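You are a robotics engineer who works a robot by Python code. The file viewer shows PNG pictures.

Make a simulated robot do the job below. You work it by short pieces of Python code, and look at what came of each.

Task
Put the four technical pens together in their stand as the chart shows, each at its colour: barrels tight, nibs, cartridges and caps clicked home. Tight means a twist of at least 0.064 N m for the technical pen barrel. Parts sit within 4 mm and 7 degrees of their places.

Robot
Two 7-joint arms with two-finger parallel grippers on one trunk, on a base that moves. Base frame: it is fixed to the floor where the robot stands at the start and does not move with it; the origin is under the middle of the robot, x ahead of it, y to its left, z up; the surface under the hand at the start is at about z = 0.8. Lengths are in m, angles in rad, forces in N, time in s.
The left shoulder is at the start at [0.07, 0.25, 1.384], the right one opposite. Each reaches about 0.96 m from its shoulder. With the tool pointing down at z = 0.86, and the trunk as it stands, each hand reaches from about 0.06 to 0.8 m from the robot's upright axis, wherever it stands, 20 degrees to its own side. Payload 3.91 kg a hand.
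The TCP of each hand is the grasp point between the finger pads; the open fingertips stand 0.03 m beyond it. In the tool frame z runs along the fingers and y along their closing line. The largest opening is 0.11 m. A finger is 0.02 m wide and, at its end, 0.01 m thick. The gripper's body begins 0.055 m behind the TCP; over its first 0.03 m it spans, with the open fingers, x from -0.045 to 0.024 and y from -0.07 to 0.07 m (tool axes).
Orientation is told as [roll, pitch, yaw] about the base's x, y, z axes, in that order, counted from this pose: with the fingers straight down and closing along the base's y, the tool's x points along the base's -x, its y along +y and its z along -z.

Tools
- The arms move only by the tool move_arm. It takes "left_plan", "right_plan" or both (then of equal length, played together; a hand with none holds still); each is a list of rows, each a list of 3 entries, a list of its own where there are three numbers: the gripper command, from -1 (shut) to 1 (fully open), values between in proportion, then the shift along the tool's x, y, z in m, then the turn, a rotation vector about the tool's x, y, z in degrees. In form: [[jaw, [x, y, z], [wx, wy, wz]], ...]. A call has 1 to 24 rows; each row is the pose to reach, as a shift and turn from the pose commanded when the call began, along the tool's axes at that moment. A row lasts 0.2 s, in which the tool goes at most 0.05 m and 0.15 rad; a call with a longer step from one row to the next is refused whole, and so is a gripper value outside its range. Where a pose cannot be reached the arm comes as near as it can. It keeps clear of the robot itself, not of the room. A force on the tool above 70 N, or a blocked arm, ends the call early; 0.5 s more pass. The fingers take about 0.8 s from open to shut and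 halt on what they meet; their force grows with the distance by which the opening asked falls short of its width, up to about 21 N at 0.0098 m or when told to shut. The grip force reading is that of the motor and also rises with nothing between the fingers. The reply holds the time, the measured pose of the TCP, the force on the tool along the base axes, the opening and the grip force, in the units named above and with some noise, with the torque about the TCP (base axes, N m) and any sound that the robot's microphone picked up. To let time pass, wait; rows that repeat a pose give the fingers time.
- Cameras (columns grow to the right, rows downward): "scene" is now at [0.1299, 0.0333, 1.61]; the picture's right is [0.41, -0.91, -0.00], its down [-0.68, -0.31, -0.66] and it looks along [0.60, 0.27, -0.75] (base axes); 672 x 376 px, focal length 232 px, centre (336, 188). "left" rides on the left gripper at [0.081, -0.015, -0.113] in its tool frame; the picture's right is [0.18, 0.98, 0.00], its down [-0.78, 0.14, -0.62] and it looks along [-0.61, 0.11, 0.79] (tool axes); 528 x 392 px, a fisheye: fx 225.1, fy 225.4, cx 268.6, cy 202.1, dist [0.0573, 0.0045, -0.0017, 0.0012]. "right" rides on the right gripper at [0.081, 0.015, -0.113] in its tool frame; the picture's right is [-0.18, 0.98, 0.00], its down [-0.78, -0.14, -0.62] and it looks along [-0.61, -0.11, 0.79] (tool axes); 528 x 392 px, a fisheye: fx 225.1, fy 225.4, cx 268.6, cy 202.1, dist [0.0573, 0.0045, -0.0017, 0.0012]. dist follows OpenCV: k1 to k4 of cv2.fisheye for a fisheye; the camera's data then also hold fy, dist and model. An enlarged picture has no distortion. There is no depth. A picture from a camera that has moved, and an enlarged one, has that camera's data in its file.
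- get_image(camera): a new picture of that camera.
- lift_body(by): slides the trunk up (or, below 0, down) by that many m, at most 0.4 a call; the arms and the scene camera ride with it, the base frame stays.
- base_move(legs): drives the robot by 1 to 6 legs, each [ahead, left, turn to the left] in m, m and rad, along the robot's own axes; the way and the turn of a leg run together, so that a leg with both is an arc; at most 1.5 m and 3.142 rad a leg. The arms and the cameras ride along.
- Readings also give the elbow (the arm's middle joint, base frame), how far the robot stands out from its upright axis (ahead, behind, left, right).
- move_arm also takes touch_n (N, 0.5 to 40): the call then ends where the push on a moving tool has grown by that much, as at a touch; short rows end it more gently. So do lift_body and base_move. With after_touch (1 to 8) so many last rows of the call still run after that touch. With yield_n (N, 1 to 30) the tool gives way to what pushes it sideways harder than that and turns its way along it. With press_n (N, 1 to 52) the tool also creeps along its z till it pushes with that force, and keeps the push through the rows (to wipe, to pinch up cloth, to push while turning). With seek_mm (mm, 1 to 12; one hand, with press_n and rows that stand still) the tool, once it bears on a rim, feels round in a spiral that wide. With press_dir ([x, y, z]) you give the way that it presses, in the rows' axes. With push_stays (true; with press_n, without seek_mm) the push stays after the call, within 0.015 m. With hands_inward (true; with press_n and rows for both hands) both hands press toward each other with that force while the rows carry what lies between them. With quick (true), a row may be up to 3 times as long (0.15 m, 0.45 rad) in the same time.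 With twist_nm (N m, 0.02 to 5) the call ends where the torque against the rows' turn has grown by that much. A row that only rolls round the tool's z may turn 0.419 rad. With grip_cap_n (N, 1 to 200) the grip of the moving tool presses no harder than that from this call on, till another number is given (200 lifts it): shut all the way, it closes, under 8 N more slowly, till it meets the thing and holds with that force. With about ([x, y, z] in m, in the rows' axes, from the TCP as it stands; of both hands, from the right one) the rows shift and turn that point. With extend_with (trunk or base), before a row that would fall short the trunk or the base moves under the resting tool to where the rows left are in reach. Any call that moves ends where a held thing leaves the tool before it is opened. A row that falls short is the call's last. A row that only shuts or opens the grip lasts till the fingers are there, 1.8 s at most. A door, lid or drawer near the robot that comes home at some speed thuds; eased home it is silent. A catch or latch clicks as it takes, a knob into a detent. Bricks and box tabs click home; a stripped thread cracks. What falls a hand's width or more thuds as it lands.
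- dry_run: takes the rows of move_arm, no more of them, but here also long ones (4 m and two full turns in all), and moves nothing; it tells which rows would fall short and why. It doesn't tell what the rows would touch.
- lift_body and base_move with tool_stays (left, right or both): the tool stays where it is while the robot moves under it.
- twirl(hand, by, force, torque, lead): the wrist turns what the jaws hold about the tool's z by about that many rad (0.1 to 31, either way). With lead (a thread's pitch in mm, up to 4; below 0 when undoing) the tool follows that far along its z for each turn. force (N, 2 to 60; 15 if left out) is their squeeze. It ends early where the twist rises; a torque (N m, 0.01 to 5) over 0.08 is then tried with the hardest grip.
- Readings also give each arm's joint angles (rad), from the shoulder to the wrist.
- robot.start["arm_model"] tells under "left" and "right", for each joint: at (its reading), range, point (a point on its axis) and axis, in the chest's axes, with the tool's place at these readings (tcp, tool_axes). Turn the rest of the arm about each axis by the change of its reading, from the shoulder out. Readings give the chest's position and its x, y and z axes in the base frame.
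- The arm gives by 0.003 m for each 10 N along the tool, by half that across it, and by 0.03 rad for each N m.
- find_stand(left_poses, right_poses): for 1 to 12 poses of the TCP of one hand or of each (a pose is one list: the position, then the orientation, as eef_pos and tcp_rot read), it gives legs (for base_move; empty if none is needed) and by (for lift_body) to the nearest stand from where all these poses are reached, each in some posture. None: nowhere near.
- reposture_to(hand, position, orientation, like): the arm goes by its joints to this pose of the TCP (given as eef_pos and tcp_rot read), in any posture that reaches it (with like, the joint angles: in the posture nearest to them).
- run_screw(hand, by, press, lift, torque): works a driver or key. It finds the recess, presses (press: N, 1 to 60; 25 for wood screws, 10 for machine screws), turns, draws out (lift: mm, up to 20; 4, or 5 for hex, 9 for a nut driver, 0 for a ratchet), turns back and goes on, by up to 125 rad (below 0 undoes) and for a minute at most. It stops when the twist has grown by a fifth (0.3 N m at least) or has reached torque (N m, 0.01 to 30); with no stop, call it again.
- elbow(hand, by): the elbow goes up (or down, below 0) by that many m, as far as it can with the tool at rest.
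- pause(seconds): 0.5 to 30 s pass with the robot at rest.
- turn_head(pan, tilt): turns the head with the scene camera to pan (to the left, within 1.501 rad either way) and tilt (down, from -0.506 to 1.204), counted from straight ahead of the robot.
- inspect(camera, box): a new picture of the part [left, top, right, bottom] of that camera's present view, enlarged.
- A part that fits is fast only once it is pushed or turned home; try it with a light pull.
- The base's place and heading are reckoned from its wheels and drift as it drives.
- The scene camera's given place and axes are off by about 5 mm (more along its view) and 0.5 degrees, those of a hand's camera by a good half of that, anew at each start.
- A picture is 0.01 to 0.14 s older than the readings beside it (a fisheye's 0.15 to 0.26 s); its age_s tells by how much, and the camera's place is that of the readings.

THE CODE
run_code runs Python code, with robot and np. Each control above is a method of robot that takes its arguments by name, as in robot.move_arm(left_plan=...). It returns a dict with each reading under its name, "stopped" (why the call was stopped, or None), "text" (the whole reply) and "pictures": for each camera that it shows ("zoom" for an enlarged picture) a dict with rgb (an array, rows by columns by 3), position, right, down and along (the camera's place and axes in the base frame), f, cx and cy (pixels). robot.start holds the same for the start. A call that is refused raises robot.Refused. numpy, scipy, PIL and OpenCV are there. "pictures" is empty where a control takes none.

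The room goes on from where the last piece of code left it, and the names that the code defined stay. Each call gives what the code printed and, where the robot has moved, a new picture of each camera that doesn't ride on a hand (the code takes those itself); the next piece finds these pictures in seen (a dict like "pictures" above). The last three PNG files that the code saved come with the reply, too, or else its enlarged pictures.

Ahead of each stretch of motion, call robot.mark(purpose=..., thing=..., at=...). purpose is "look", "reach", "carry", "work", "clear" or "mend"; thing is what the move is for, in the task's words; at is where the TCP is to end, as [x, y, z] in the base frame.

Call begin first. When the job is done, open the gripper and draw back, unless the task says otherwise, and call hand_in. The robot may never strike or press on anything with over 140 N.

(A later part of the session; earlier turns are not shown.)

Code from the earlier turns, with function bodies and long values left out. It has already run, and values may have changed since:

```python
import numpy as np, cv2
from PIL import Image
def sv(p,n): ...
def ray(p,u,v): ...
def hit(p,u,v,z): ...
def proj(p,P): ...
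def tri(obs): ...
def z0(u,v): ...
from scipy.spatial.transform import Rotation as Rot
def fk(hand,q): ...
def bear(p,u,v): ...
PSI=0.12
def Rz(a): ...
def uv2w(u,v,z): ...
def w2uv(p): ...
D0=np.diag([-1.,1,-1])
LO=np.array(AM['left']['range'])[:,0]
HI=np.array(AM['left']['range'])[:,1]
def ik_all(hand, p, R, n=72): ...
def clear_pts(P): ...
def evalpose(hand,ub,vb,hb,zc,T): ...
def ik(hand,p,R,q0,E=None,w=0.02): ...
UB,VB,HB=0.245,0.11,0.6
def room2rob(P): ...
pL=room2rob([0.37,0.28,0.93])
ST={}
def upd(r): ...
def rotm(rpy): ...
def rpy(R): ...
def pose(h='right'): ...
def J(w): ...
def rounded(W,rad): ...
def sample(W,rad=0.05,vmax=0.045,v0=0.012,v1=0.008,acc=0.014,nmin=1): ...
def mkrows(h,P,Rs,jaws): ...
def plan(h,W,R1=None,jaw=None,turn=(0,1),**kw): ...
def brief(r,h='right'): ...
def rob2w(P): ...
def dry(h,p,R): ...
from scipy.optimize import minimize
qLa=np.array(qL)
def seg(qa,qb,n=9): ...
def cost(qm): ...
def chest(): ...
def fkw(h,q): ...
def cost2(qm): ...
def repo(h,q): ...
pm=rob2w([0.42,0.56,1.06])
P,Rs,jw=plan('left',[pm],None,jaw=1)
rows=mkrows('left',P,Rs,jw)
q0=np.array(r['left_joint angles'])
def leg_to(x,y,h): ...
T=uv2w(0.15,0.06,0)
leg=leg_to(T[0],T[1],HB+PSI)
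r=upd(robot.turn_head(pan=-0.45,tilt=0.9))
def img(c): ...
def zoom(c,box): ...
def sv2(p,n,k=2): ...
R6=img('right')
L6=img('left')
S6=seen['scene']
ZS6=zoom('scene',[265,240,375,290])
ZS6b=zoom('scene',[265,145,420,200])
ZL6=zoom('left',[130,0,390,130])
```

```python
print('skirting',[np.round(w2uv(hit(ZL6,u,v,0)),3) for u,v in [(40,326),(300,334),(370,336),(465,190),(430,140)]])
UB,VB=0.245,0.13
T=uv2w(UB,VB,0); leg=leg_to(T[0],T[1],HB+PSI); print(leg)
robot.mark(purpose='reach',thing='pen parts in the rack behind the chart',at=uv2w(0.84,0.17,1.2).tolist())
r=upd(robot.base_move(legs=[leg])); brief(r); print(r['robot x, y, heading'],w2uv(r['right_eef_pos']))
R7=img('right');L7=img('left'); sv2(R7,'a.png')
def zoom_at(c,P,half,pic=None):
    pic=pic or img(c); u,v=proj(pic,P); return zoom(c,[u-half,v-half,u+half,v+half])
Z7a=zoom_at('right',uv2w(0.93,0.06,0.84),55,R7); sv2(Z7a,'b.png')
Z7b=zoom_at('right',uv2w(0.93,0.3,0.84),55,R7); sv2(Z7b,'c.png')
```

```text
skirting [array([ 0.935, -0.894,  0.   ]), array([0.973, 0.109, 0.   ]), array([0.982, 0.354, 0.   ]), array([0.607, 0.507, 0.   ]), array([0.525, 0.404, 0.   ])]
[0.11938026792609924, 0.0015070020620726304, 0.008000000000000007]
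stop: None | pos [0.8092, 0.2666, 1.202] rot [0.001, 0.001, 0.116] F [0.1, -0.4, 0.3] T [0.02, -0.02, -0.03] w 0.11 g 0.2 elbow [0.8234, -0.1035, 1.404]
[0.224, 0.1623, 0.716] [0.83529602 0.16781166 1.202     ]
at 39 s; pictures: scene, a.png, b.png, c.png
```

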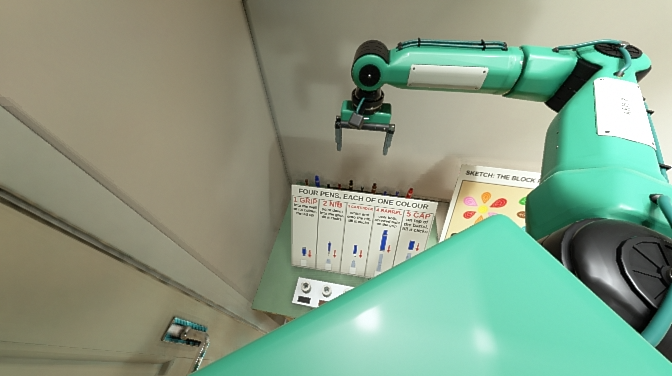

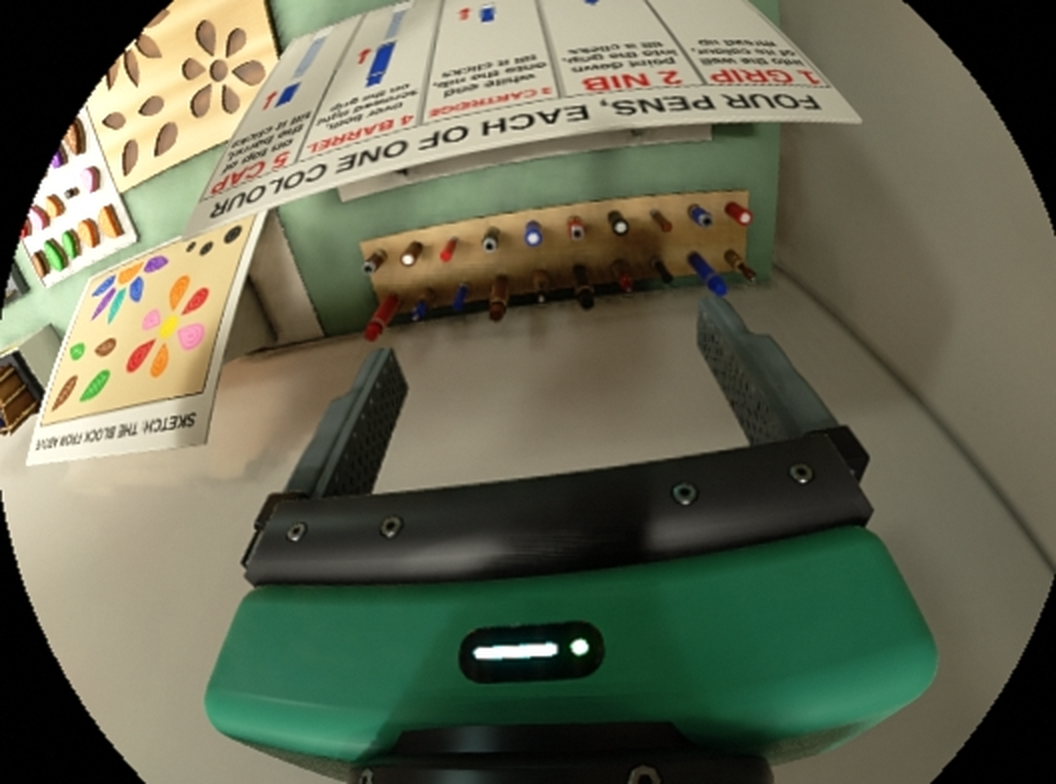

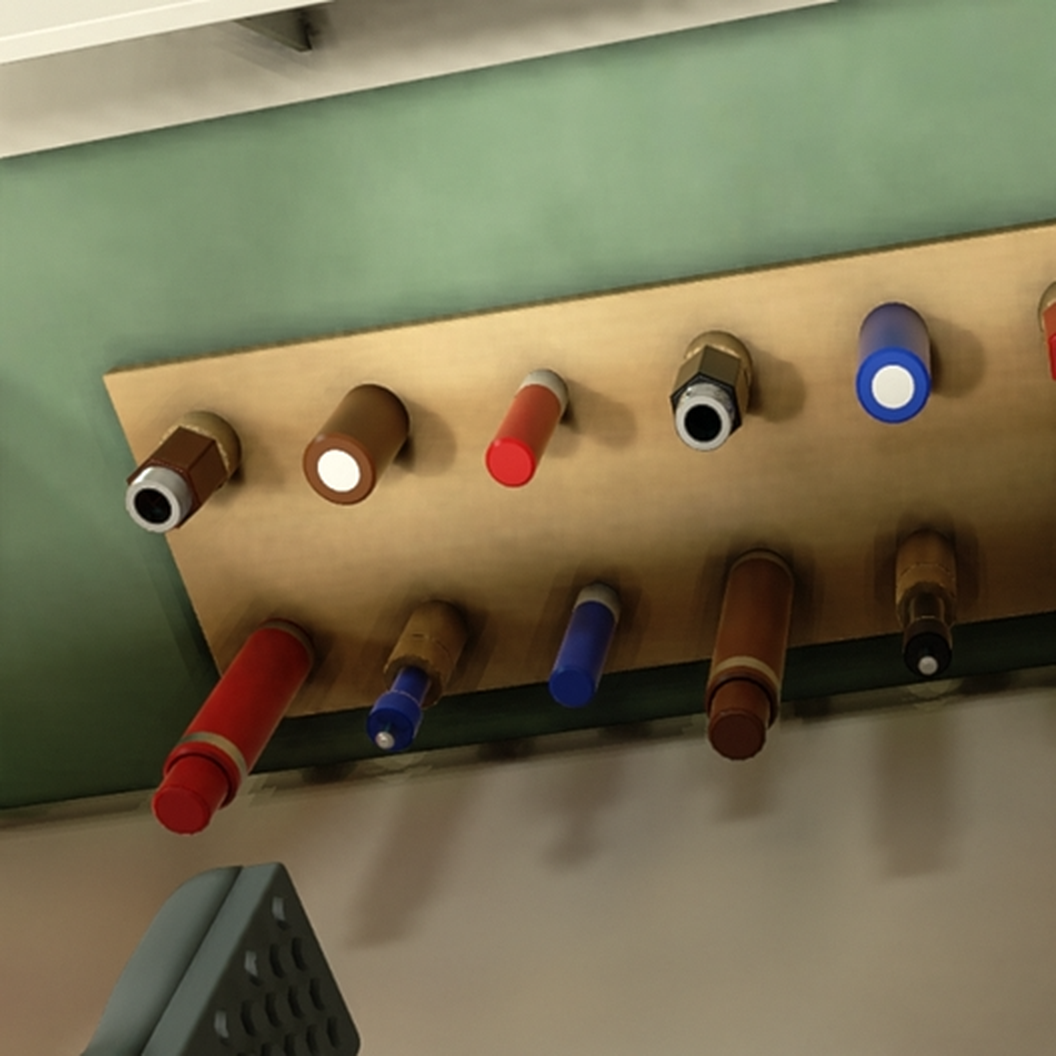

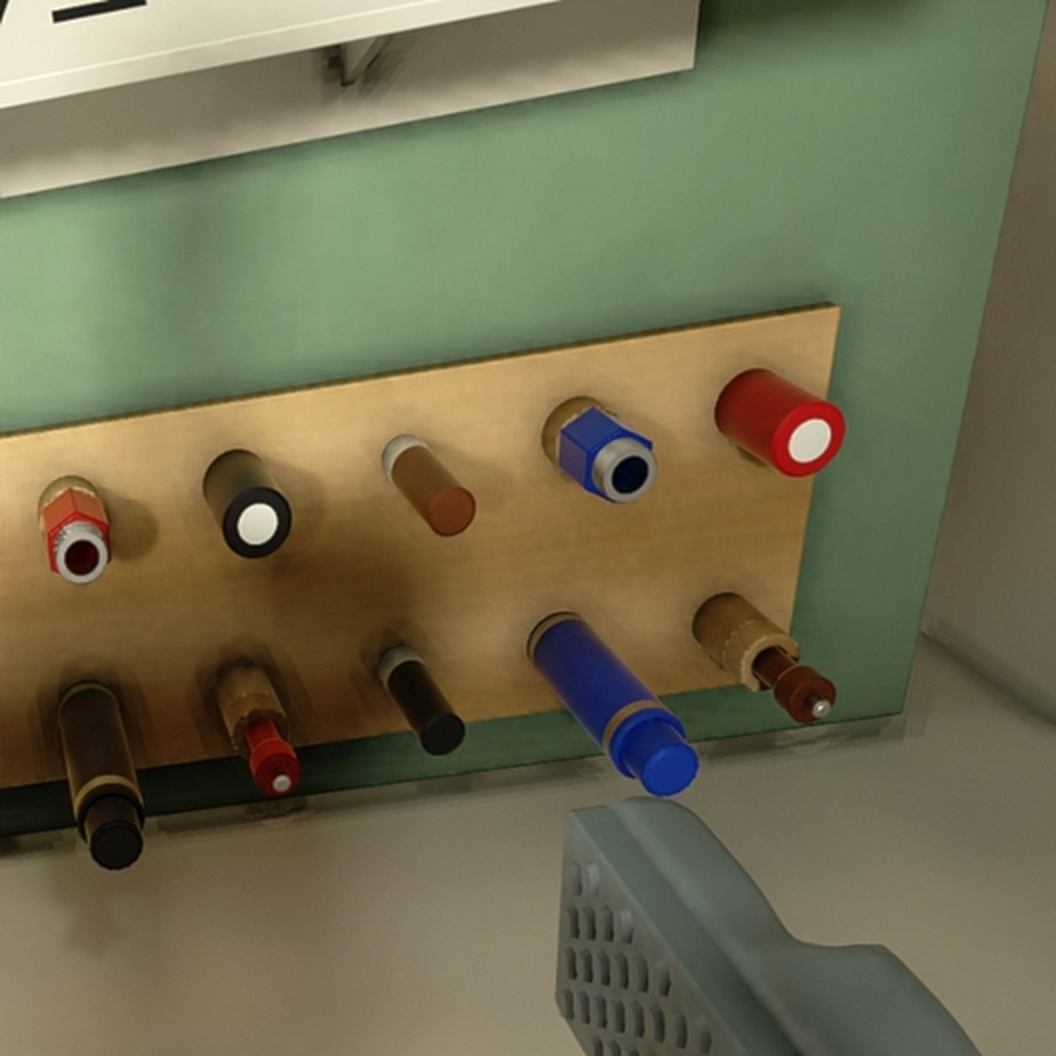

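```python
S7=seen['scene']
ZS7=zoom('scene',[290,160,425,210]); sv(ZS7,'a.png')
def h2(Z,u,v,z): return hit(Z,(u+0.5)/2-0.5,(v+0.5)/2-0.5,z)
print('board',[np.round(w2uv(h2(*a,0.806)),4) for a in [(Z7a,104,376),(Z7b,840,308),(Z7b,790,678),(Z7a,240,722)]])
print('table back',[np.round(w2uv(h2(*a,0.8)),4) for a in [(Z7a,0,808),(Z7a,1050,668),(Z7b,200,812),(Z7b,902,712),(Z7b,1048,10)]])
print('bases',[np.round(w2uv(h2(*a,0.806)),4) for a in [(Z7a,371,421),(Z7a,543,395),(Z7a,896,340),(Z7b,237,486),(Z7b,406,460),(Z7b,753,407),(Z7a,279,653),(Z7a,597,608),(Z7a,761,584),(Z7b,91,714),(Z7b,401,668),(Z7b,561,646)]])
Z7c=zoom('right',[360,110,470,220]); sv(Z7c,'b.png')
print({k:v for k,v in Z7a.items() if k!='rgb'})
```

```text
board [array([ 0.8671, -0.0524,  0.806 ]), array([0.8833, 0.4077, 0.806 ]), array([0.9842, 0.4073, 0.806 ]), array([ 0.9676, -0.0566,  0.806 ])]
table back [array([ 0.9842, -0.1438,  0.8   ]), array([0.9965, 0.1811, 0.8   ]), array([0.9982, 0.2297, 0.8   ]), array([1.0042, 0.4452, 0.8   ]), array([0.826, 0.451, 0.8  ])]
bases [array([0.8909, 0.0125, 0.806 ]), array([0.8926, 0.0597, 0.806 ]), array([0.8957, 0.1542, 0.806 ]), array([0.8994, 0.2473, 0.806 ]), array([0.9009, 0.2941, 0.806 ]), array([0.9042, 0.3877, 0.806 ]), array([ 0.9491, -0.037 ,  0.806 ]), array([0.9524, 0.0571, 0.806 ]), array([0.9539, 0.1045, 0.806 ]), array([0.9574, 0.199 , 0.806 ]), array([0.9601, 0.2922, 0.806 ]), array([0.962, 0.339, 0.806])]
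{'position': array([0.7262, 0.2727, 1.3149]), 'right': array([6.090e-02, 9.982e-01, 2.000e-04]), 'down': array([ 0.7858, -0.0481,  0.6166]), 'along': array([ 0.6155, -0.0375, -0.7873]), 'f': 942.4, 'cx': 454.8, 'cy': 553.6, 'age_s': 0.214}
at 39 s; pictures: a.png, b.png
```

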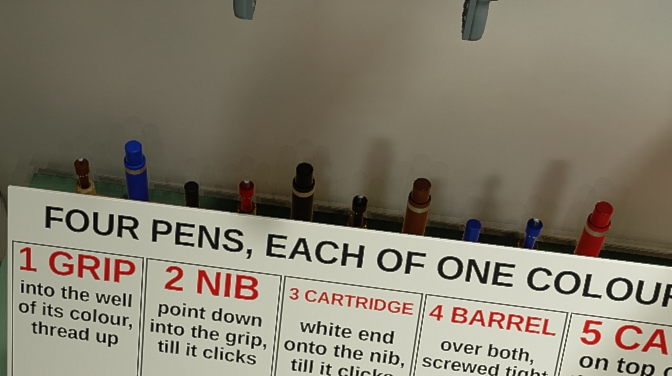

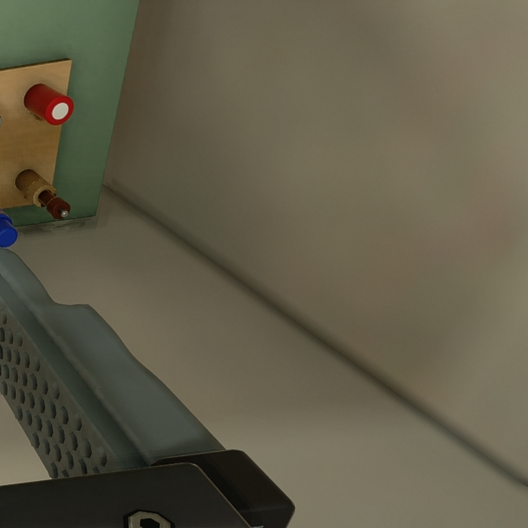

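```python
PSI=0.085
obs=[(Z7c,300,318),(Z7c,500,465),(S7,262,78),(S7,280,150),(S6,254,80),(R6,470,225),(R6,515,290)]
A=[];b=[]
for p,u,v in obs:
    o,d=bear(p,u,v); n=np.array([-d[1],d[0]]); A.append(n); b.append(n@o); print(np.round(w2uv([*o,0]),3),np.degrees(np.arctan2(d[1],d[0])-PSI))
X=np.linalg.lstsq(np.array(A),np.array(b),rcond=None)[0]; print('corner',w2uv([*X,0]),np.array(A)@X-b)
print('table back',[np.round(w2uv(h2(*a,0.8)),4) for a in [(Z7a,0,808),(Z7b,902,712)]])
def o2(Z,u,v): return (Z,(u+0.5)/2-0.5,(v+0.5)/2-0.5)
def vert(Z,base,top,zb):
    B=h2(Z,*base,zb); d=ray(*o2(Z,*top)); o=Z['position']; t=((B-o)[:2]@d[:2])/(d[:2]@d[:2]); return np.round(w2uv(B),4),round((o+t*d)[2],4)
for n,Z,b_,t_ in [('brown cap',Z7a,(371,421),(339,469)),('red cart',Z7a,(543,395),(511,462)),('red barrel',Z7a,(279,653),(181,805)),('blue barrel',Z7b,(561,646),(668,768)),('red cap',Z7b,(753,407),(809,441)),('brown grip',Z7a,(205,447),(154,505)),('blue grip',Z7b,(579,434),(628,473)),('brown nib',Z7b,(727,627),(821,708)),('blue nib',Z7a,(435,633),(385,740))]:
    print(n,vert(Z,b_,t_,0.806))
for n,a,b_ in [('red barrel',o2(Z7a,181,805),(ZS7,603,206)),('blue barrel',o2(Z7b,668,768),(ZS7,133,145)),('brown barrel',o2(Z7a,737,734),(ZS7,422,183))]:
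    X,e=tri([a,b_]); print(n,w2uv(X),e)
print('chart top',[ (w2uv(X),e) for X,e in [tri([(S7,291.5,184.5),(R7,430.5,61)]),tri([(R6,464.5,135.5),(R7,430.5,61)])]])
print('wells',[np.round(w2uv(hit(ZS6,u,v,0.85)),4) for u,v in [(162,110),(277,130),(396,148),(516,168)]])
```

```text
[0.747 0.21  0.   ] 52.08061339372626
[0.747 0.21  0.   ] 51.95221841041927
[0.36  0.184 0.   ] 28.311507979470246
[0.36  0.184 0.   ] 28.362887274437988
[0.264 0.112 0.   ] 29.742624244972717
[0.651 0.135 0.   ] 49.35955649117322
[0.651 0.135 0.   ] 49.07966149232844
corner [0.99082092 0.52583819 0.        ] [ 0.00150278  0.00239716  0.00117398  0.00053042 -0.00127371 -0.00340887
 -0.00087799]
table back [array([ 0.9887, -0.1093,  0.8   ]), array([0.988 , 0.4801, 0.8   ])]
brown cap (array([0.8899, 0.0437, 0.806 ]), np.float64(0.8423))
red cart (array([0.89  , 0.0909, 0.806 ]), np.float64(0.857))
red barrel (array([ 0.9498, -0.0037,  0.806 ]), np.float64(0.8964))
blue barrel (array([0.9495, 0.3725, 0.806 ]), np.float64(0.8971))
red cap (array([0.8901, 0.4191, 0.806 ]), np.float64(0.8434))
brown grip (array([ 0.8901, -0.0027,  0.806 ]), np.float64(0.8491))
blue grip (array([0.8902, 0.3726, 0.806 ]), np.float64(0.8471))
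brown nib (array([0.9509, 0.4205, 0.806 ]), np.float64(0.8715))
blue nib (array([0.9504, 0.0426, 0.806 ]), np.float64(0.872))
red barrel [0.93873415 0.00641504 0.92089946] [np.float64(0.0019287661726146617), np.float64(0.0019287661726142026)]
blue barrel [0.94343754 0.36936799 0.910376  ] [np.float64(0.0015057309336736426), np.float64(0.0015057309336736424)]
brown barrel [0.93902466 0.14121617 0.91974116] [np.float64(0.0003205370298178425), np.float64(0.00032053702981777203)]
chart top [(array([0.7653618 , 0.39378725, 1.06815455]), [np.float64(0.0014868967803978188), np.float64(0.0014868967803980027)]), (array([0.76452877, 0.39009834, 1.07088557]), [np.float64(3.9572814646853705e-05), np.float64(3.9572814646969145e-05)])]
wells [array([0.5515, 0.3167, 0.85  ]), array([0.5513, 0.2507, 0.85  ]), array([0.5527, 0.184 , 0.85  ]), array([0.5531, 0.1176, 0.85  ])]
at 39 s; pictures: none, as the robot has not moved
```

```python
from PIL import ImageDraw
def tool_of(pic,h='right'):
    # tool pose implied by the picture's camera data
    global CAMN
    C=np.c_[pic['right'],pic['down'],pic['along']]; R=C@CAMN[h][1].T
    U,_,Vt=np.linalg.svd(R); R=U@Vt
    return pic['position']-R@CAMN[h][0],R
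CAMN={}
for h in('left','right'):
    acc=[]
    for i in range(6):
        r=upd(robot.pause(seconds=0.5)) if False else None
    p,R=pose(h); pic=R7 if h=='right' else L7
    CAMN[h]=(R.T@(pic['position']-p),R.T@np.c_[pic['right'],pic['down'],pic['along']]); print(h,np.round(CAMN[h][0],4),np.round(CAMN[h][1].T,4))
print(robot.get_image(camera='right').keys())
def marks(Z,pts,name,k=2,col=(0,255,255)):
    im=Image.fromarray(Z['rgb']); im=im.resize((im.width*k,im.height*k),Image.LANCZOS); d=ImageDraw.Draw(im)
    for P in pts:
        u,v=(proj(Z,P)+0.5)*k-0.5; d.line([u-5,v,u+5,v],fill=col); d.line([u,v-5,u,v+5],fill=col)
    im.save(name)
p,R=tool_of(R7)
ZF=[]
for s,n in((-1,'a.png'),(1,'b.png')):
    Z=zoom_at('right',p+R@[0,s*0.055,0.02],30,R7); ZF.append(Z)
    marks(Z,[p+R@[x,s*y,z] for x in(-.01,.01) for y,z in((.055,.03),(.065,.03),(.055,0))],n); print(Z['f'])
```

```text
left [ 0.0794 -0.0154 -0.1127] [[ 0.1796  0.9837 -0.0017]
 [-0.7743  0.1404 -0.617 ]
 [-0.6068  0.1121  0.787 ]]
right [ 0.0818  0.0158 -0.1128] [[-1.760e-01  9.844e-01  6.000e-04]
 [-7.743e-01 -1.381e-01 -6.175e-01]
 [-6.078e-01 -1.093e-01  7.866e-01]]
dict_keys(['stopped', 'text', 'taken', 'pictures'])
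1768.1
1712.8
at 39 s; pictures: a.png, b.png
```

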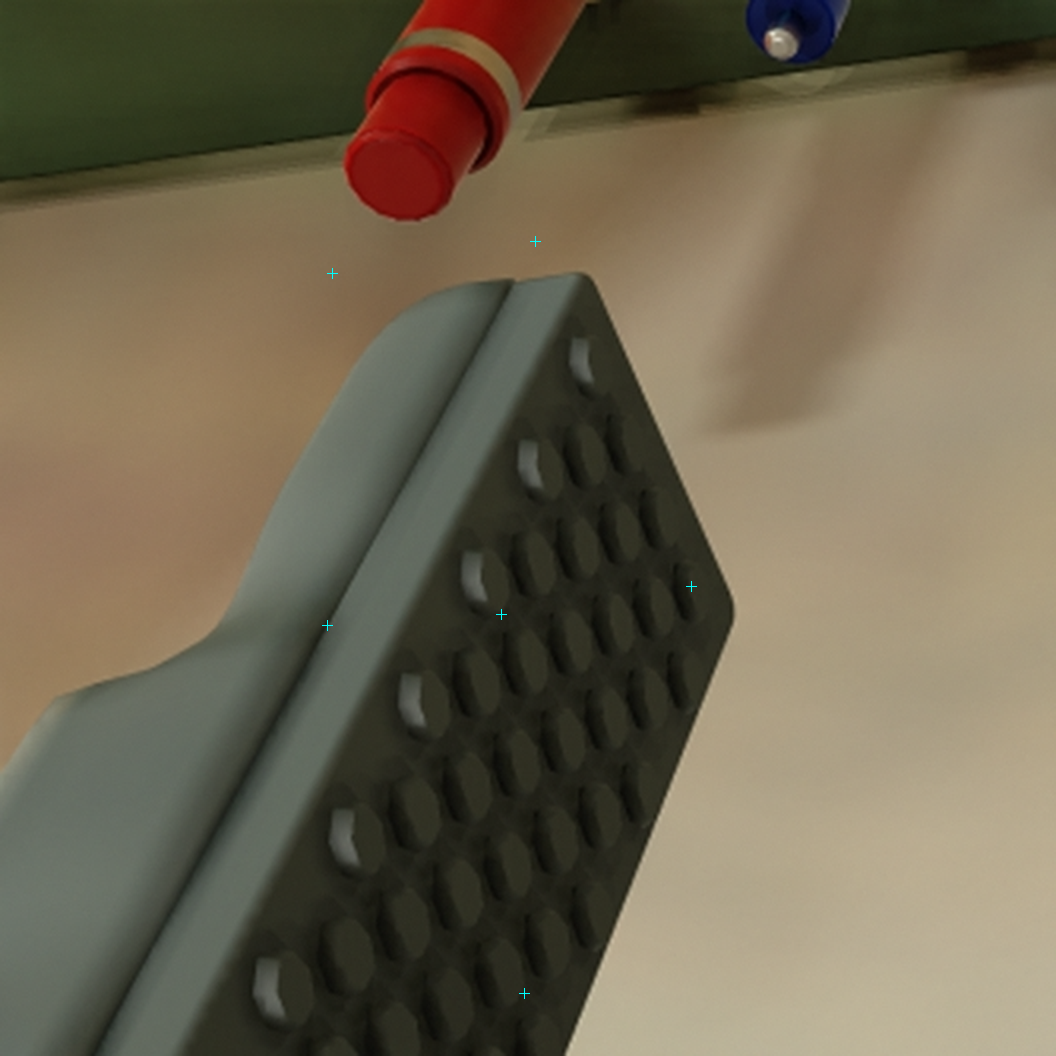

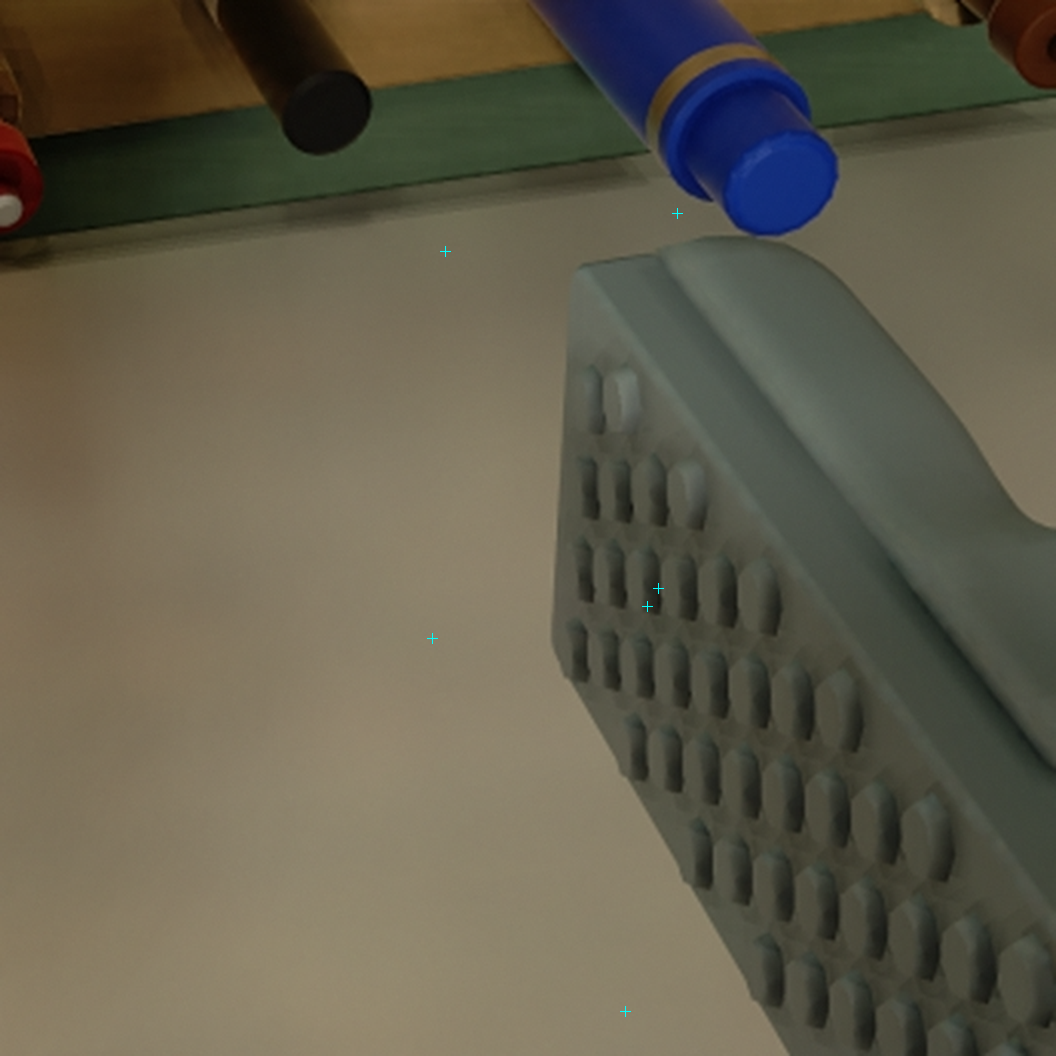

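```python
pp=np.array([img('right')['position'] for i in range(4)]); print(pp)
def jac(h,q):
    p,R,pts,ax=fk(h,q); return p,R,np.r_[np.cross(ax,p-pts).T,ax.T],pts
def track(h,q,p1,R1,n=None,Wt=None):
    p0,R0,_,_=jac(h,q); rv=Rot.from_matrix(R1@R0.T).as_rotvec(); q=np.array(q,float)
    n=n or int(max(np.linalg.norm(p1-p0)/0.01,np.linalg.norm(rv)/0.03))+1
    for t in np.linspace(0,1,n+1)[1:]:
        pt=p0+t*(p1-p0); Rt=Rot.from_rotvec(rv*t).as_matrix()@R0
        for _ in range(2):
            p,R,Jm,_=jac(h,q); e=np.r_[pt-p,Rot.from_matrix(Rt@R.T).as_rotvec()]
            q=q+Jm.T@np.linalg.solve(Jm@Jm.T+1e-5*np.eye(6),e)
    return q
for h,qa,qb in [('right',[1.368,0.361,-1.782,1.785,1.318,-1.34,1.475],[1.658,1.077,-1.641,2.04,1.606,-1.557,1.564]),('left',[2.112,-0.333,2.519,2.417,1.765,0.707,1.225],[1.902,0.065,2.246,1.894,1.412,0.826,1.365])]:
    p,R,pts,_=fk(h,np.array(qb)); q=track(h,np.array(qa),p,R); print(np.round(q,3),np.round(fk(h,q)[2][3],3),np.round(pts[3],3))
print(ST['right_joint angles'],w2uv(ST['right_elbow']),np.round([w2uv(k) for k in fkw('right',ST['right_joint angles'])[2]],3))
```

```text
[[0.7262 0.2727 1.3149]
 [0.7262 0.2727 1.3149]
 [0.7262 0.2727 1.3149]
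 [0.7262 0.2727 1.3149]]
[ 1.649  1.077 -1.63   2.04   1.604 -1.562  1.564] [ 0.271 -0.593  0.016] [ 0.271 -0.593  0.018]
[1.906 0.068 2.25  1.894 1.408 0.82  1.366] [0.444 0.293 0.121] [0.445 0.292 0.12 ]
[1.653, 1.073, -1.644, 2.035, 1.602, -1.552, 1.56] [ 0.81164035 -0.17303108  1.404     ] [[ 0.398  0.039  1.383]
 [ 0.443 -0.022  1.383]
 [ 0.551 -0.073  1.388]
 [ 0.812 -0.175  1.399]
 [ 0.83  -0.056  1.398]
 [ 0.824  0.195  1.394]
 [ 0.825  0.196  1.339]]
at 39 s; pictures: none, as the robot has not moved
```

```python
print('chart bottom',w2uv(hit(ZS6,88,25,0.8)),w2uv(hit(ZS6,640,99,0.8)))
print('chart TR',[(w2uv(X),e) for X,e in [tri([(S7,437.5,201),(R7,93,117)])]])
print('sketch TL',[(w2uv(X),e) for X,e in [tri([(S7,462,163),(R7,103.5,222)])]],'BL',w2uv(hit(R7,133,105,0.8)))
def obst(P):
    # P room coords -> distances to chart, sketch, back wall, left wall
    def plate(u0,u1,z1,v0,v1):
        A=np.array([u0,0.8]);B=np.array([u1,z1]);Q=P[:,[0,2]]
        t=np.clip((Q-A)@(B-A)/((B-A)@(B-A)),0,1); dd=np.linalg.norm(Q-A-t[:,None]*(B-A),axis=1)
        dv=np.maximum(0,np.maximum(v0-P[:,1],P[:,1]-v1)); return np.hypot(dd,dv)-0.003
    return np.c_[plate(0.635,0.767,1.07,-0.03,0.393),plate(0.79,0.93,1.07,-0.6,-0.09),0.989-P[:,0],0.51-P[:,1]]
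def boxpts(x,y,z): return np.array([[a,b,c] for a in np.linspace(*x,3) for b in np.linspace(*y,3) for c in np.linspace(*z,3)])
GB=boxpts((-0.045,0.024),(-0.07,0.07),(-0.085,-0.055)); GB2=boxpts((-0.045,0.035),(-0.075,0.075),(-0.11,-0.085)); CB=boxpts((0.06,0.108),(-0.01,0.04),(-0.15,-0.095)); FB=boxpts((-0.01,0.01),(-0.03,0.03),(-0.055,0.03))
def clearance(q,held=0.0,h='right'):
    p,R,pts=fkw(h,q); Ri=Rz(-PSI); p=Ri@p;R=Ri@R;pts=pts@Ri.T; t=np.linspace(0,1,14)[:,None]
    out={}
    for n,P,rad in [('upper',pts[1]+t*(pts[3]-pts[1]),0.065),('fore',pts[3]+t*(pts[5]-pts[3]),0.05),('wrist',pts[5]+t*(p-0.11*R[:,2]-pts[5]),0.048),('body',p+np.r_[GB,GB2]@R.T,0),('cam',p+CB@R.T,0),('fing',p+FB@R.T,0),('held',p+0.02*R[:,2]-t*np.array([0,0,held]),0.008)]:
        d=obst(P)-rad; i=np.unravel_index(d.argmin(),d.shape); out[n]=(d.min(),['chart','sketch','wall','lwall'][i[1]])
    return out
def simulate(P,Rs,q=None,held=0.0,h='right'):
    q=np.array(ST[h+'_joint angles'] if q is None else q,float); c,A=chest(); worst={}; lim=9
    p_f,R_f,_=fkw(h,ST[h+'_joint angles']); off=p_f-pose(h)[0]
    for p,R in zip(P,Rs):
        q=track(h,q,A.T@(p+off-c),A.T@R); lim=min(lim,(q-LO).min(),(HI-q).min())
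        for k,v in clearance(q,held,h).items():
            if k not in worst or v[0]<worst[k][0]: worst[k]=v
    return q,' '.join(f'{k}:{v[0]*1000:.0f}{v[1][0]}' for k,v in worst.items())+f' lim:{lim:.2f}',min(v[0] for v in worst.values())
def Rtool(yaw=0,tilt=0):
    # tilt>0: wrist leans toward the robot
    return Rz(PSI+yaw)@Rot.from_euler('y',-tilt).as_matrix()@D0
def V(c): return -0.003+0.047*c
for row,u,tilt in((0,0.89,0),(1,0.95,np.radians(18))):
    for c in (0,2,4,6,8,9):
        R=Rtool(0,tilt); G=uv2w(u,V(c),0.845)-0.02*R[:,2]
        up=uv2w(0.915 if row==0 else 0.935,V(c),0)
        P,Rs,_=plan('right',[up+[0,0,1.17],up+[0,0,0.95],G],R,jaw=0,turn=(0,0.3))
        q,s,_=simulate(P,Rs); print(row,c,s,np.round(q,2),np.round(w2uv(fkw('right',q)[2][3]),2))
```

```text
chart bottom [0.6155862  0.39141888 0.8       ] [0.62676028 0.05074553 0.8       ]
chart TR [(array([ 0.77071678, -0.02027244,  1.07686802]), [np.float64(0.006348366319231795), np.float64(0.00634836631923188)])]
sketch TL [(array([ 0.93937026, -0.11313663,  1.07493879]), [np.float64(0.004261219761521906), np.float64(0.0042612197615214025)])] BL [ 0.79836464 -0.13370116  0.8       ]
0 0 upper:116w fore:28w wrist:30w body:8s cam:26c fing:53s held:70w lim:0.45 [ 1.16  1.23 -1.97  1.65  1.3  -0.81  1.19] [ 0.77 -0.24  1.32]
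0 2 upper:115w fore:28w wrist:30w body:33w cam:26c fing:68w held:70w lim:0.46 [ 1.15  1.06 -1.89  1.61  1.28 -0.9   1.32] [ 0.8  -0.18  1.29]
0 4 upper:105w fore:28w wrist:30w body:33w cam:26c fing:68w held:70w lim:0.46 [ 1.15  0.87 -1.84  1.51  1.29 -0.98  1.4 ] [ 0.82 -0.11  1.27]
0 6 upper:86w fore:28w wrist:30w body:33w cam:25c fing:68w held:70w lim:0.46 [ 1.16  0.66 -1.81  1.35  1.33 -1.03  1.42] [ 0.82 -0.03  1.25]
0 8 upper:81w fore:28w wrist:30w body:33w cam:26c fing:68w held:70w lim:0.46 [ 1.17  0.44 -1.78  1.1   1.39 -1.08  1.38] [0.81 0.06 1.24]
0 9 upper:81w fore:28w wrist:30w body:16l cam:30c fing:61l held:70w lim:0.46 [ 1.17  0.31 -1.77  0.94  1.43 -1.1   1.33] [0.79 0.11 1.23]
1 0 upper:116w fore:30s wrist:35w body:8s cam:15c fing:30w held:35w lim:0.37 [ 1.16  1.22 -2.01  1.65  0.84 -0.72  1.55] [ 0.77 -0.24  1.31]
1 2 upper:115w fore:48c wrist:35w body:23w cam:17c fing:30w held:35w lim:0.46 [ 1.15  1.05 -1.93  1.6   0.86 -0.84  1.61] [ 0.8  -0.18  1.29]
1 4 upper:105w fore:50c wrist:35w body:23w cam:17c fing:30w held:35w lim:0.46 [ 1.16  0.85 -1.88  1.5   0.9  -0.93  1.65] [ 0.82 -0.11  1.27]
1 6 upper:86w fore:50c wrist:35w body:23w cam:15c fing:30w held:35w lim:0.46 [ 1.18  0.65 -1.86  1.34  0.97 -0.99  1.64] [ 0.82 -0.02  1.25]
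1 8 upper:81w fore:45c wrist:35w body:23w cam:18c fing:30w held:35w lim:0.46 [ 1.18  0.42 -1.84  1.09  1.06 -1.01  1.59] [0.81 0.06 1.24]
1 9 upper:81w fore:39c wrist:35w body:16l cam:23c fing:30w held:35w lim:0.46 [ 1.18  0.29 -1.83  0.92  1.11 -1.01  1.53] [0.79 0.11 1.23]
at 39 s; pictures: none, as the robot has not moved
```

```python
def obst(P):
    def plate(u0,u1,z1,v0,v1):
        A=np.array([u0,0.8]);B=np.array([u1,z1]);Q=P[:,[0,2]]
        t=np.clip((Q-A)@(B-A)/((B-A)@(B-A)),0,1); dd=np.linalg.norm(Q-A-t[:,None]*(B-A),axis=1)
        dv=np.maximum(0,np.maximum(v0-P[:,1],P[:,1]-v1)); return np.hypot(dd,dv)-0.003
    return np.c_[plate(0.625,0.767,1.072,-0.025,0.393),plate(0.795,0.935,1.075,-0.6,-0.11),0.989-P[:,0],0.51-P[:,1]]
az,dep=np.radians(-15),np.radians(28)
zt=np.array([np.cos(az)*np.cos(dep),np.sin(az)*np.cos(dep),-np.sin(dep)]); yt=np.cross([0,0,1.],zt);yt/=np.linalg.norm(yt);xt=np.cross(yt,zt)
RL=Rz(PSI)@np.c_[xt,yt,zt]; pL=uv2w(0.35,0.295,0.985)
print('left now',w2uv(pose('left')[0]),'cam then',w2uv(pL+RL@CAMN['left'][0]))
R=Rtool(); tgt=uv2w(0.892,V(3),0.915)
P,Rs,jw=plan('right',[uv2w(0.915,V(3)+0.01,1.19),uv2w(0.915,V(3),0.98),tgt],R,jaw=J(0.028),turn=(0,0.5))
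print(len(P),simulate(P,Rs)[1])
PL,RsL,jwL=plan('left',[pL],RL,jaw=1,nmin=len(P)); qq,s,_=simulate(PL,RsL,h='left'); print(len(PL),s,np.round(qq,2),np.round([w2uv(k) for k in fkw('left',qq)[2][[1,3,5]]],3))
rr,rl=mkrows('right',P,Rs,jw),mkrows('left',PL,RsL,jwL)
print(robot.dry_run(right_plan=rr,left_plan=rl)['text'])
```

```text
left now [0.35745353 0.31288263 0.9316    ] cam then [0.21385528 0.31557006 0.96781405]
11 upper:114w fore:28w wrist:30w body:32w cam:12c fing:67w held:70w lim:0.45
11 upper:39l fore:54l wrist:125l body:106l cam:123l fing:161l held:194l lim:0.09 [-0.84  0.57 -0.6   2.41  0.07 -0.37 -0.22] [[ 0.147  0.382  1.384]
 [-0.171  0.406  1.142]
 [ 0.186  0.337  1.074]]
every row is in reach
at 39 s; pictures: scene
```

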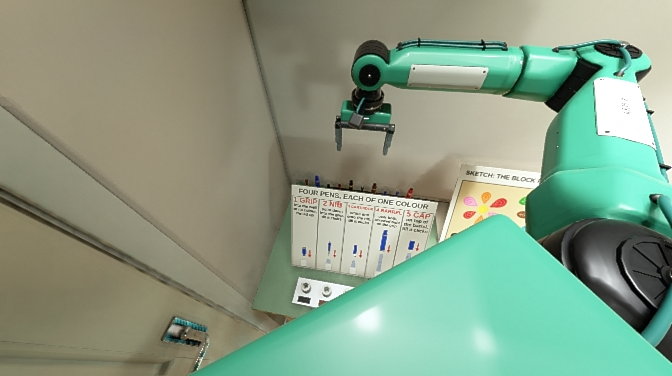

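```python
tgt=uv2w(0.902,V(3),0.91)
P,Rs,jw=plan('right',[uv2w(0.915,V(3)+0.01,1.19),uv2w(0.915,V(3),0.96),tgt],R,jaw=J(0.028),turn=(0,0.5))
print(len(P),simulate(P,Rs)[1])
PL,RsL,jwL=plan('left',[pL],RL,jaw=1,nmin=len(P))
robot.mark(purpose='reach',thing='black grip',at=tgt.tolist())
r=upd(robot.move_arm(right_plan=mkrows('right',P,Rs,jw),left_plan=mkrows('left',PL,RsL,jwL))); brief(r); brief(r,'left'); print(w2uv(r['right_eef_pos']),r['chest position'], r['pictures'].keys())
R8=img('right'); L8=img('left'); sv2(R8,'a.png'); sv2(L8,'b.png')
Z8=zoom_at('right',uv2w(0.9,V(3),0.85),45,R8); sv2(Z8,'c.png')
```

```text
11 upper:114w fore:28w wrist:30w body:32w cam:23c fing:67w held:70w lim:0.45
stop: None | pos [0.8887, 0.2143, 0.9095] rot [0.001, -0.001, 0.085] F [-0.9, 0.3, 0.3] T [0.0, 0.0, 0.0] w 0.0281 g 0.1 elbow [0.819, -0.0925, 1.2968]
   >> left joints allow a turn about the tool's z of: [4.538, -3.142]
   >> right joints allow a turn about the tool's z of: [1.745, -4.363]
stop: None | pos [0.3246, 0.3225, 0.9837] rot [-0.005, -1.084, -0.168] F [-0.3, 0.6, 0.8] T [-0.03, -0.01, 0.01] w 0.1098 g 0.0 elbow [-0.2044, 0.3909, 1.1433]
   >> left joints allow a turn about the tool's z of: [4.538, -3.142]
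   >> right joints allow a turn about the tool's z of: [1.745, -4.363]
[0.90368508 0.13807774 0.9095    ] [0.2301, 0.1619, 1.3824] dict_keys([])
at 42 s; pictures: scene, a.png, b.png, c.png
```

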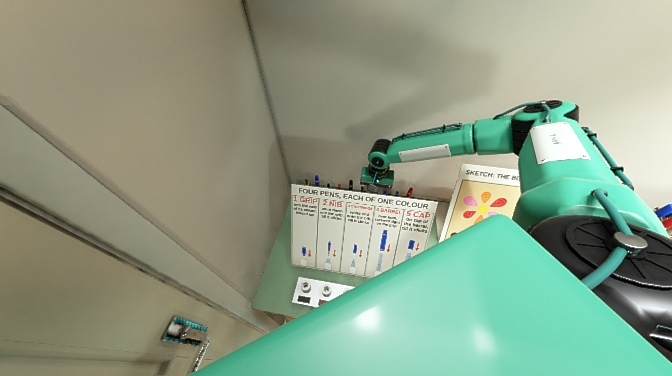

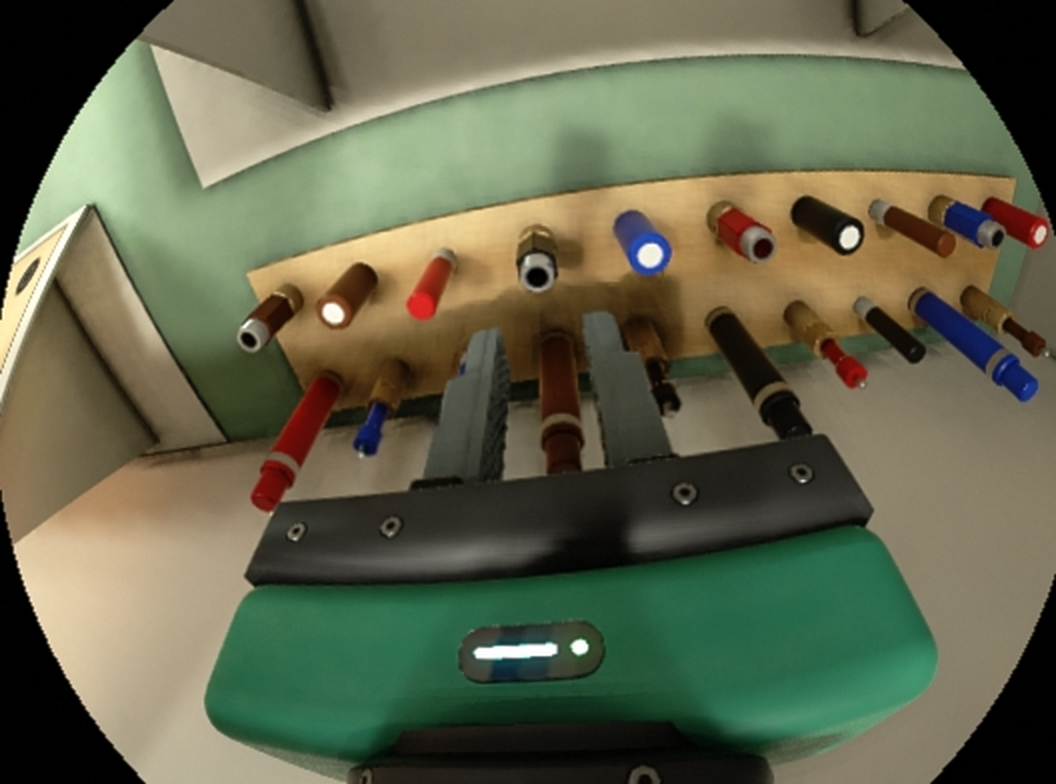

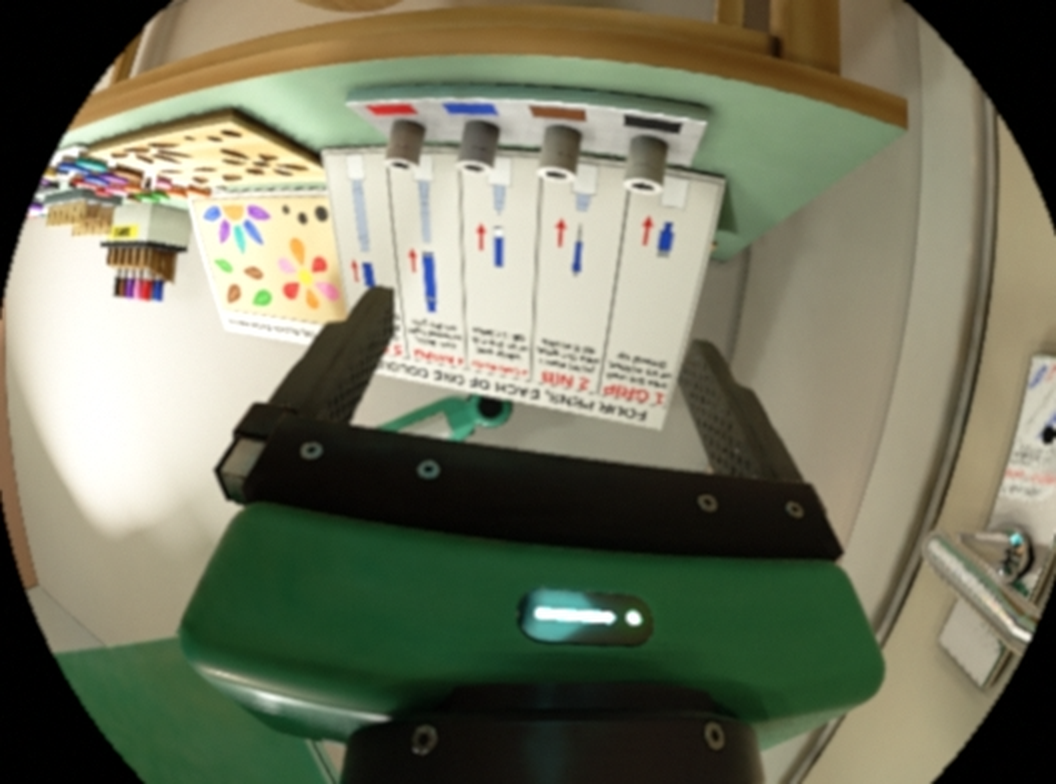

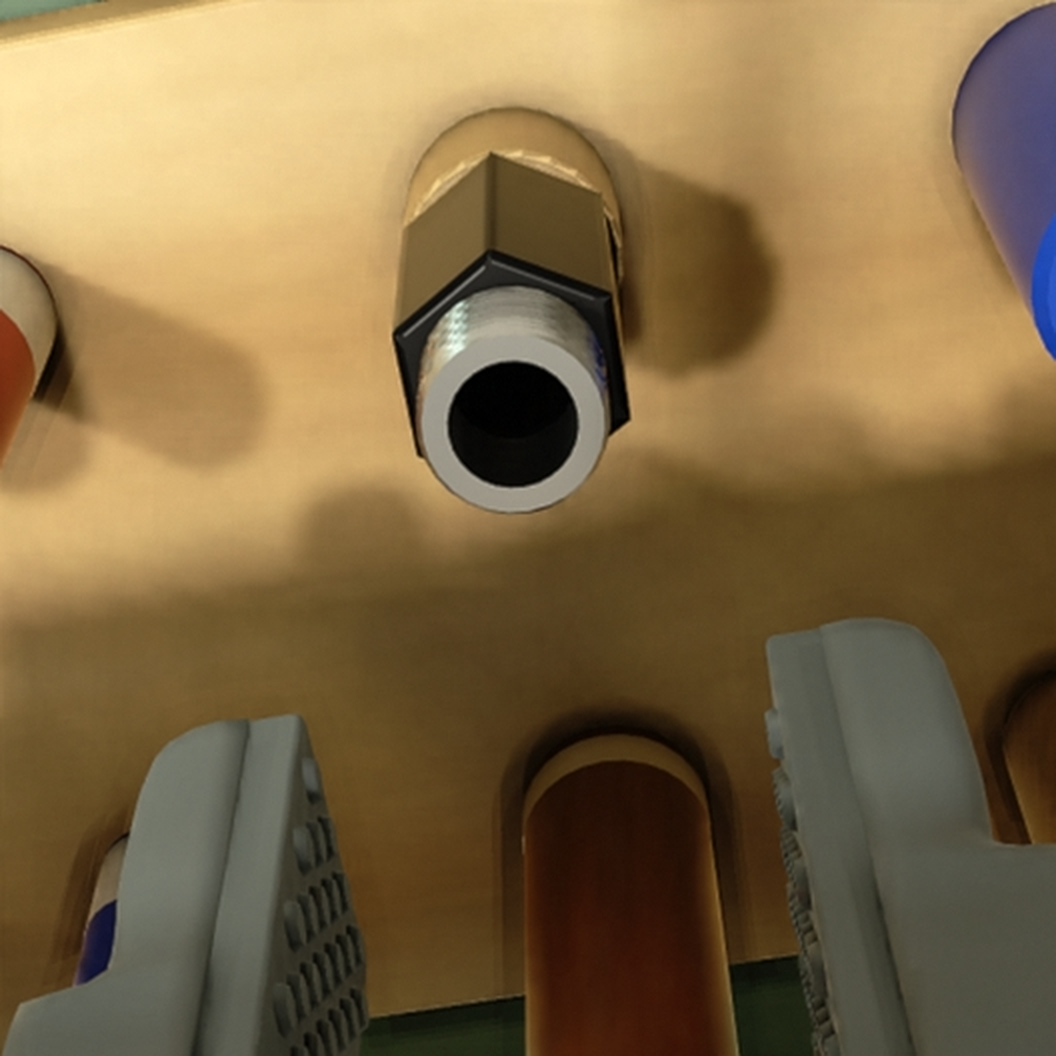

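```python
from scipy import ndimage as ndi
CAL={'right':np.zeros(6),'left':np.zeros(6)}   # shift (tool axes), turn (tool axes)
def cal(pic,h='right',c=None):
    c=CAL[h] if c is None else c
    p,R=tool_of(pic,h); C=R@Rot.from_rotvec(c[3:]).as_matrix()@CAMN[h][1]
    o=dict(pic); o['position']=p+R@(CAMN[h][0]+c[:3]); o['right'],o['down'],o['along']=C.T; o['tool']=(p,R); return o
def patch(Z,C,half=0.014,res=0.00007,ax=None):
    g=np.arange(-half,half+res/2,res); e1,e2=ax if ax is not None else (Rz(PSI)[:,1],Rz(PSI)[:,0])
    P=C+g[None,:,None]*e1+g[:,None,None]*e2; uv=proj(Z,P).astype(np.float32)
    return cv2.remap(Z['rgb'],uv[...,0],uv[...,1],cv2.INTER_CUBIC,borderMode=cv2.BORDER_REPLICATE),g,e1,e2
def circ(Z,C,rr,search=0.004,arc=None,sign=0,show=None):
    im,g,e1,e2=patch(Z,C,half=search+max(rr)+0.002); res=g[1]-g[0]
    f=np.sqrt(im.astype(float)+8); f=ndi.gaussian_filter(f,(1.5,1.5,0))
    gy,gx=np.gradient(f,axis=(0,1)); a=np.radians(np.arange(0,360,5.) if arc is None else np.arange(arc[0],arc[1],4.)); ca,sa=np.cos(a),np.sin(a)
    def sc(x,y,r,order=1):
        X=(np.asarray(x)[...,None]+r*ca-g[0])/res;Y=(np.asarray(y)[...,None]+r*sa-g[0])/res
        v=np.stack([ndi.map_coordinates(gx[...,k],[Y,X],order=order,mode='nearest')*ca+ndi.map_coordinates(gy[...,k],[Y,X],order=order,mode='nearest')*sa for k in range(3)],-1)
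        m=np.linalg.norm(v,axis=-1) if sign==0 else np.maximum(0,sign*v.sum(-1))
        return np.sqrt(m).mean(-1)
    s=np.arange(-search,search+1e-9,0.0002); X,Y=np.meshgrid(s,s); best=(-1,)
    for r_ in np.arange(rr[0],rr[1]+1e-9,0.0002):
        S=sc(X,Y,r_,0); i=np.unravel_index(S.argmax(),S.shape)
        if S[i]>best[0]: best=(S[i],X[i],Y[i],r_)
    fixed=rr[1]-rr[0]<1e-9
    o=minimize(lambda k:-sc(k[0]*1e-3,k[1]*1e-3,rr[0] if fixed else k[2]*1e-3),np.array(best[1:])*1e3,method='Nelder-Mead',options=dict(xatol=0.005,fatol=1e-5,initial_simplex=np.array(best[1:])*1e3+np.r_[np.zeros((1,3)),0.1*np.eye(3)]))
    x,y,r_=o.x*1e-3; r_=rr[0] if fixed else r_
    if show is not None:
        im=im.copy()
        for A,B in zip(ca[::2],sa[::2]): cv2.circle(im,(int(round((x+r_*A-g[0])/res)),int(round((y+r_*B-g[0])/res))),1,(0,255,0),-1)
        show.append(cv2.resize(im,(260,260),interpolation=cv2.INTER_AREA))
    return C+x*e1+y*e2,r_,-o.fun
def sheet(L,name,n=5):
    L=list(L)
    while len(L)%n: L.append(np.zeros_like(L[0]))
    Image.fromarray(np.vstack([np.hstack(L[i:i+n]) for i in range(0,len(L),n)])).save(name)
feat={ # name:(row,col,z guess,radius range,sign)
 'cap1':(0,1,.843,(.004,.006),-1),'cap4':(0,4,.843,(.004,.006),-1),'cap6':(0,6,.843,(.004,.006),-1),'cap9':(0,9,.843,(.004,.006),-1),
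 'grip0':(0,0,.848,(.0036,.005),1),'grip3':(0,3,.848,(.0036,.005),1),'grip5':(0,5,.848,(.0036,.005),1),'grip8':(0,8,.848,(.0036,.005),1),
 'cart2':(0,2,.857,(.0045,.006),0),'cart7':(0,7,.857,(.0045,.006),0)}
pix8={'cap1':(332,313),'cap4':(651,255),'cap6':(849,236),'cap9':(1040,233),'grip0':(250,338),'grip3':(537,275),'grip5':(762,247),'grip8':(996,237),'cart2':(422,305),'cart7':(946,244)}
pix7={'cap1':(Z7a,339,469),'cap4':(Z7a,893,387),'cap6':(Z7b,257,523),'cap9':(Z7b,809,441),'grip0':(Z7a,154,505),'grip3':(Z7a,702,422),'grip5':(Z7b,81,556),'grip8':(Z7b,628,473),'cart2':(Z7a,511,462),'cart7':(Z7b,451,511)}
OBS={};sh=[]
for n,(row,c,z,rr_,sg) in feat.items():
    X,e=tri([o2(*pix7[n]),o2(R8,*pix8[n])])
    Zb=zoom_at('right',X,22,R8); OBS[n]=[]
    for Z in(pix7[n][0],Zb):
        C,r_,s=circ(Z,X,rr_,0.003,sign=sg,show=sh); OBS[n].append((Z,*proj(Z,C)))
        print(n,round(r_*1e3,2),end=' ')
    X,e=tri(OBS[n]); print(np.round(w2uv(X),4),np.round(e,4))
sheet(sh,'a.png',6)
for n,Z,uv,uv8 in(('propR',Z7a,(305,50),[(330,110),(300,0)]),('propL',Z7b,(345,85),[(858,35),(855,0)])):
    F=w2uv(h2(Z,*uv,0.803)); F8=w2uv(h2(R8,*uv8[0],0.803)); d=w2uv(ray(*o2(R8,*uv8[1]))); o=w2uv(R8['position']); print(n,F,F8,o+d*(F8[1]-o[1])/d[1])
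```

```text
cap1 5.19 cap1 5.05 [0.889  0.0449 0.8463] [0.0001 0.0001]
cap4 5.15 cap4 5.0 [0.8876 0.1852 0.8507] [0.0001 0.0001]
cap6 5.28 cap6 5.08 [0.8881 0.2777 0.8493] [0. 0.]
Traceback (most recent call last):
  File "code39", line 46, in <module>
    Zb=zoom_at('right',X,22,R8); OBS[n]=[]
  File "code31", line 9, in zoom_at
    pic=pic or img(c); u,v=proj(pic,P); return zoom(c,[u-half,v-half,u+half,v+half])
                                               ~~~~^^^^^^^^^^^^^^^^^^^^^^^^^^^^^^^^^
  File "code29", line 11, in zoom
    def zoom(c,box): return robot.inspect(camera=c,box=[int(round(b)) for b in box])['pictures']['zoom']
                            ~~~~~~~~~~~~~^^^^^^^^^^^^^^^^^^^^^^^^^^^^^^^^^^^^^^^^^^^
Refused: 542 is not a number from 0 to 528
at 42 s; pictures: 097_zoom.png, 098_zoom.png, 099_zoom.png
```

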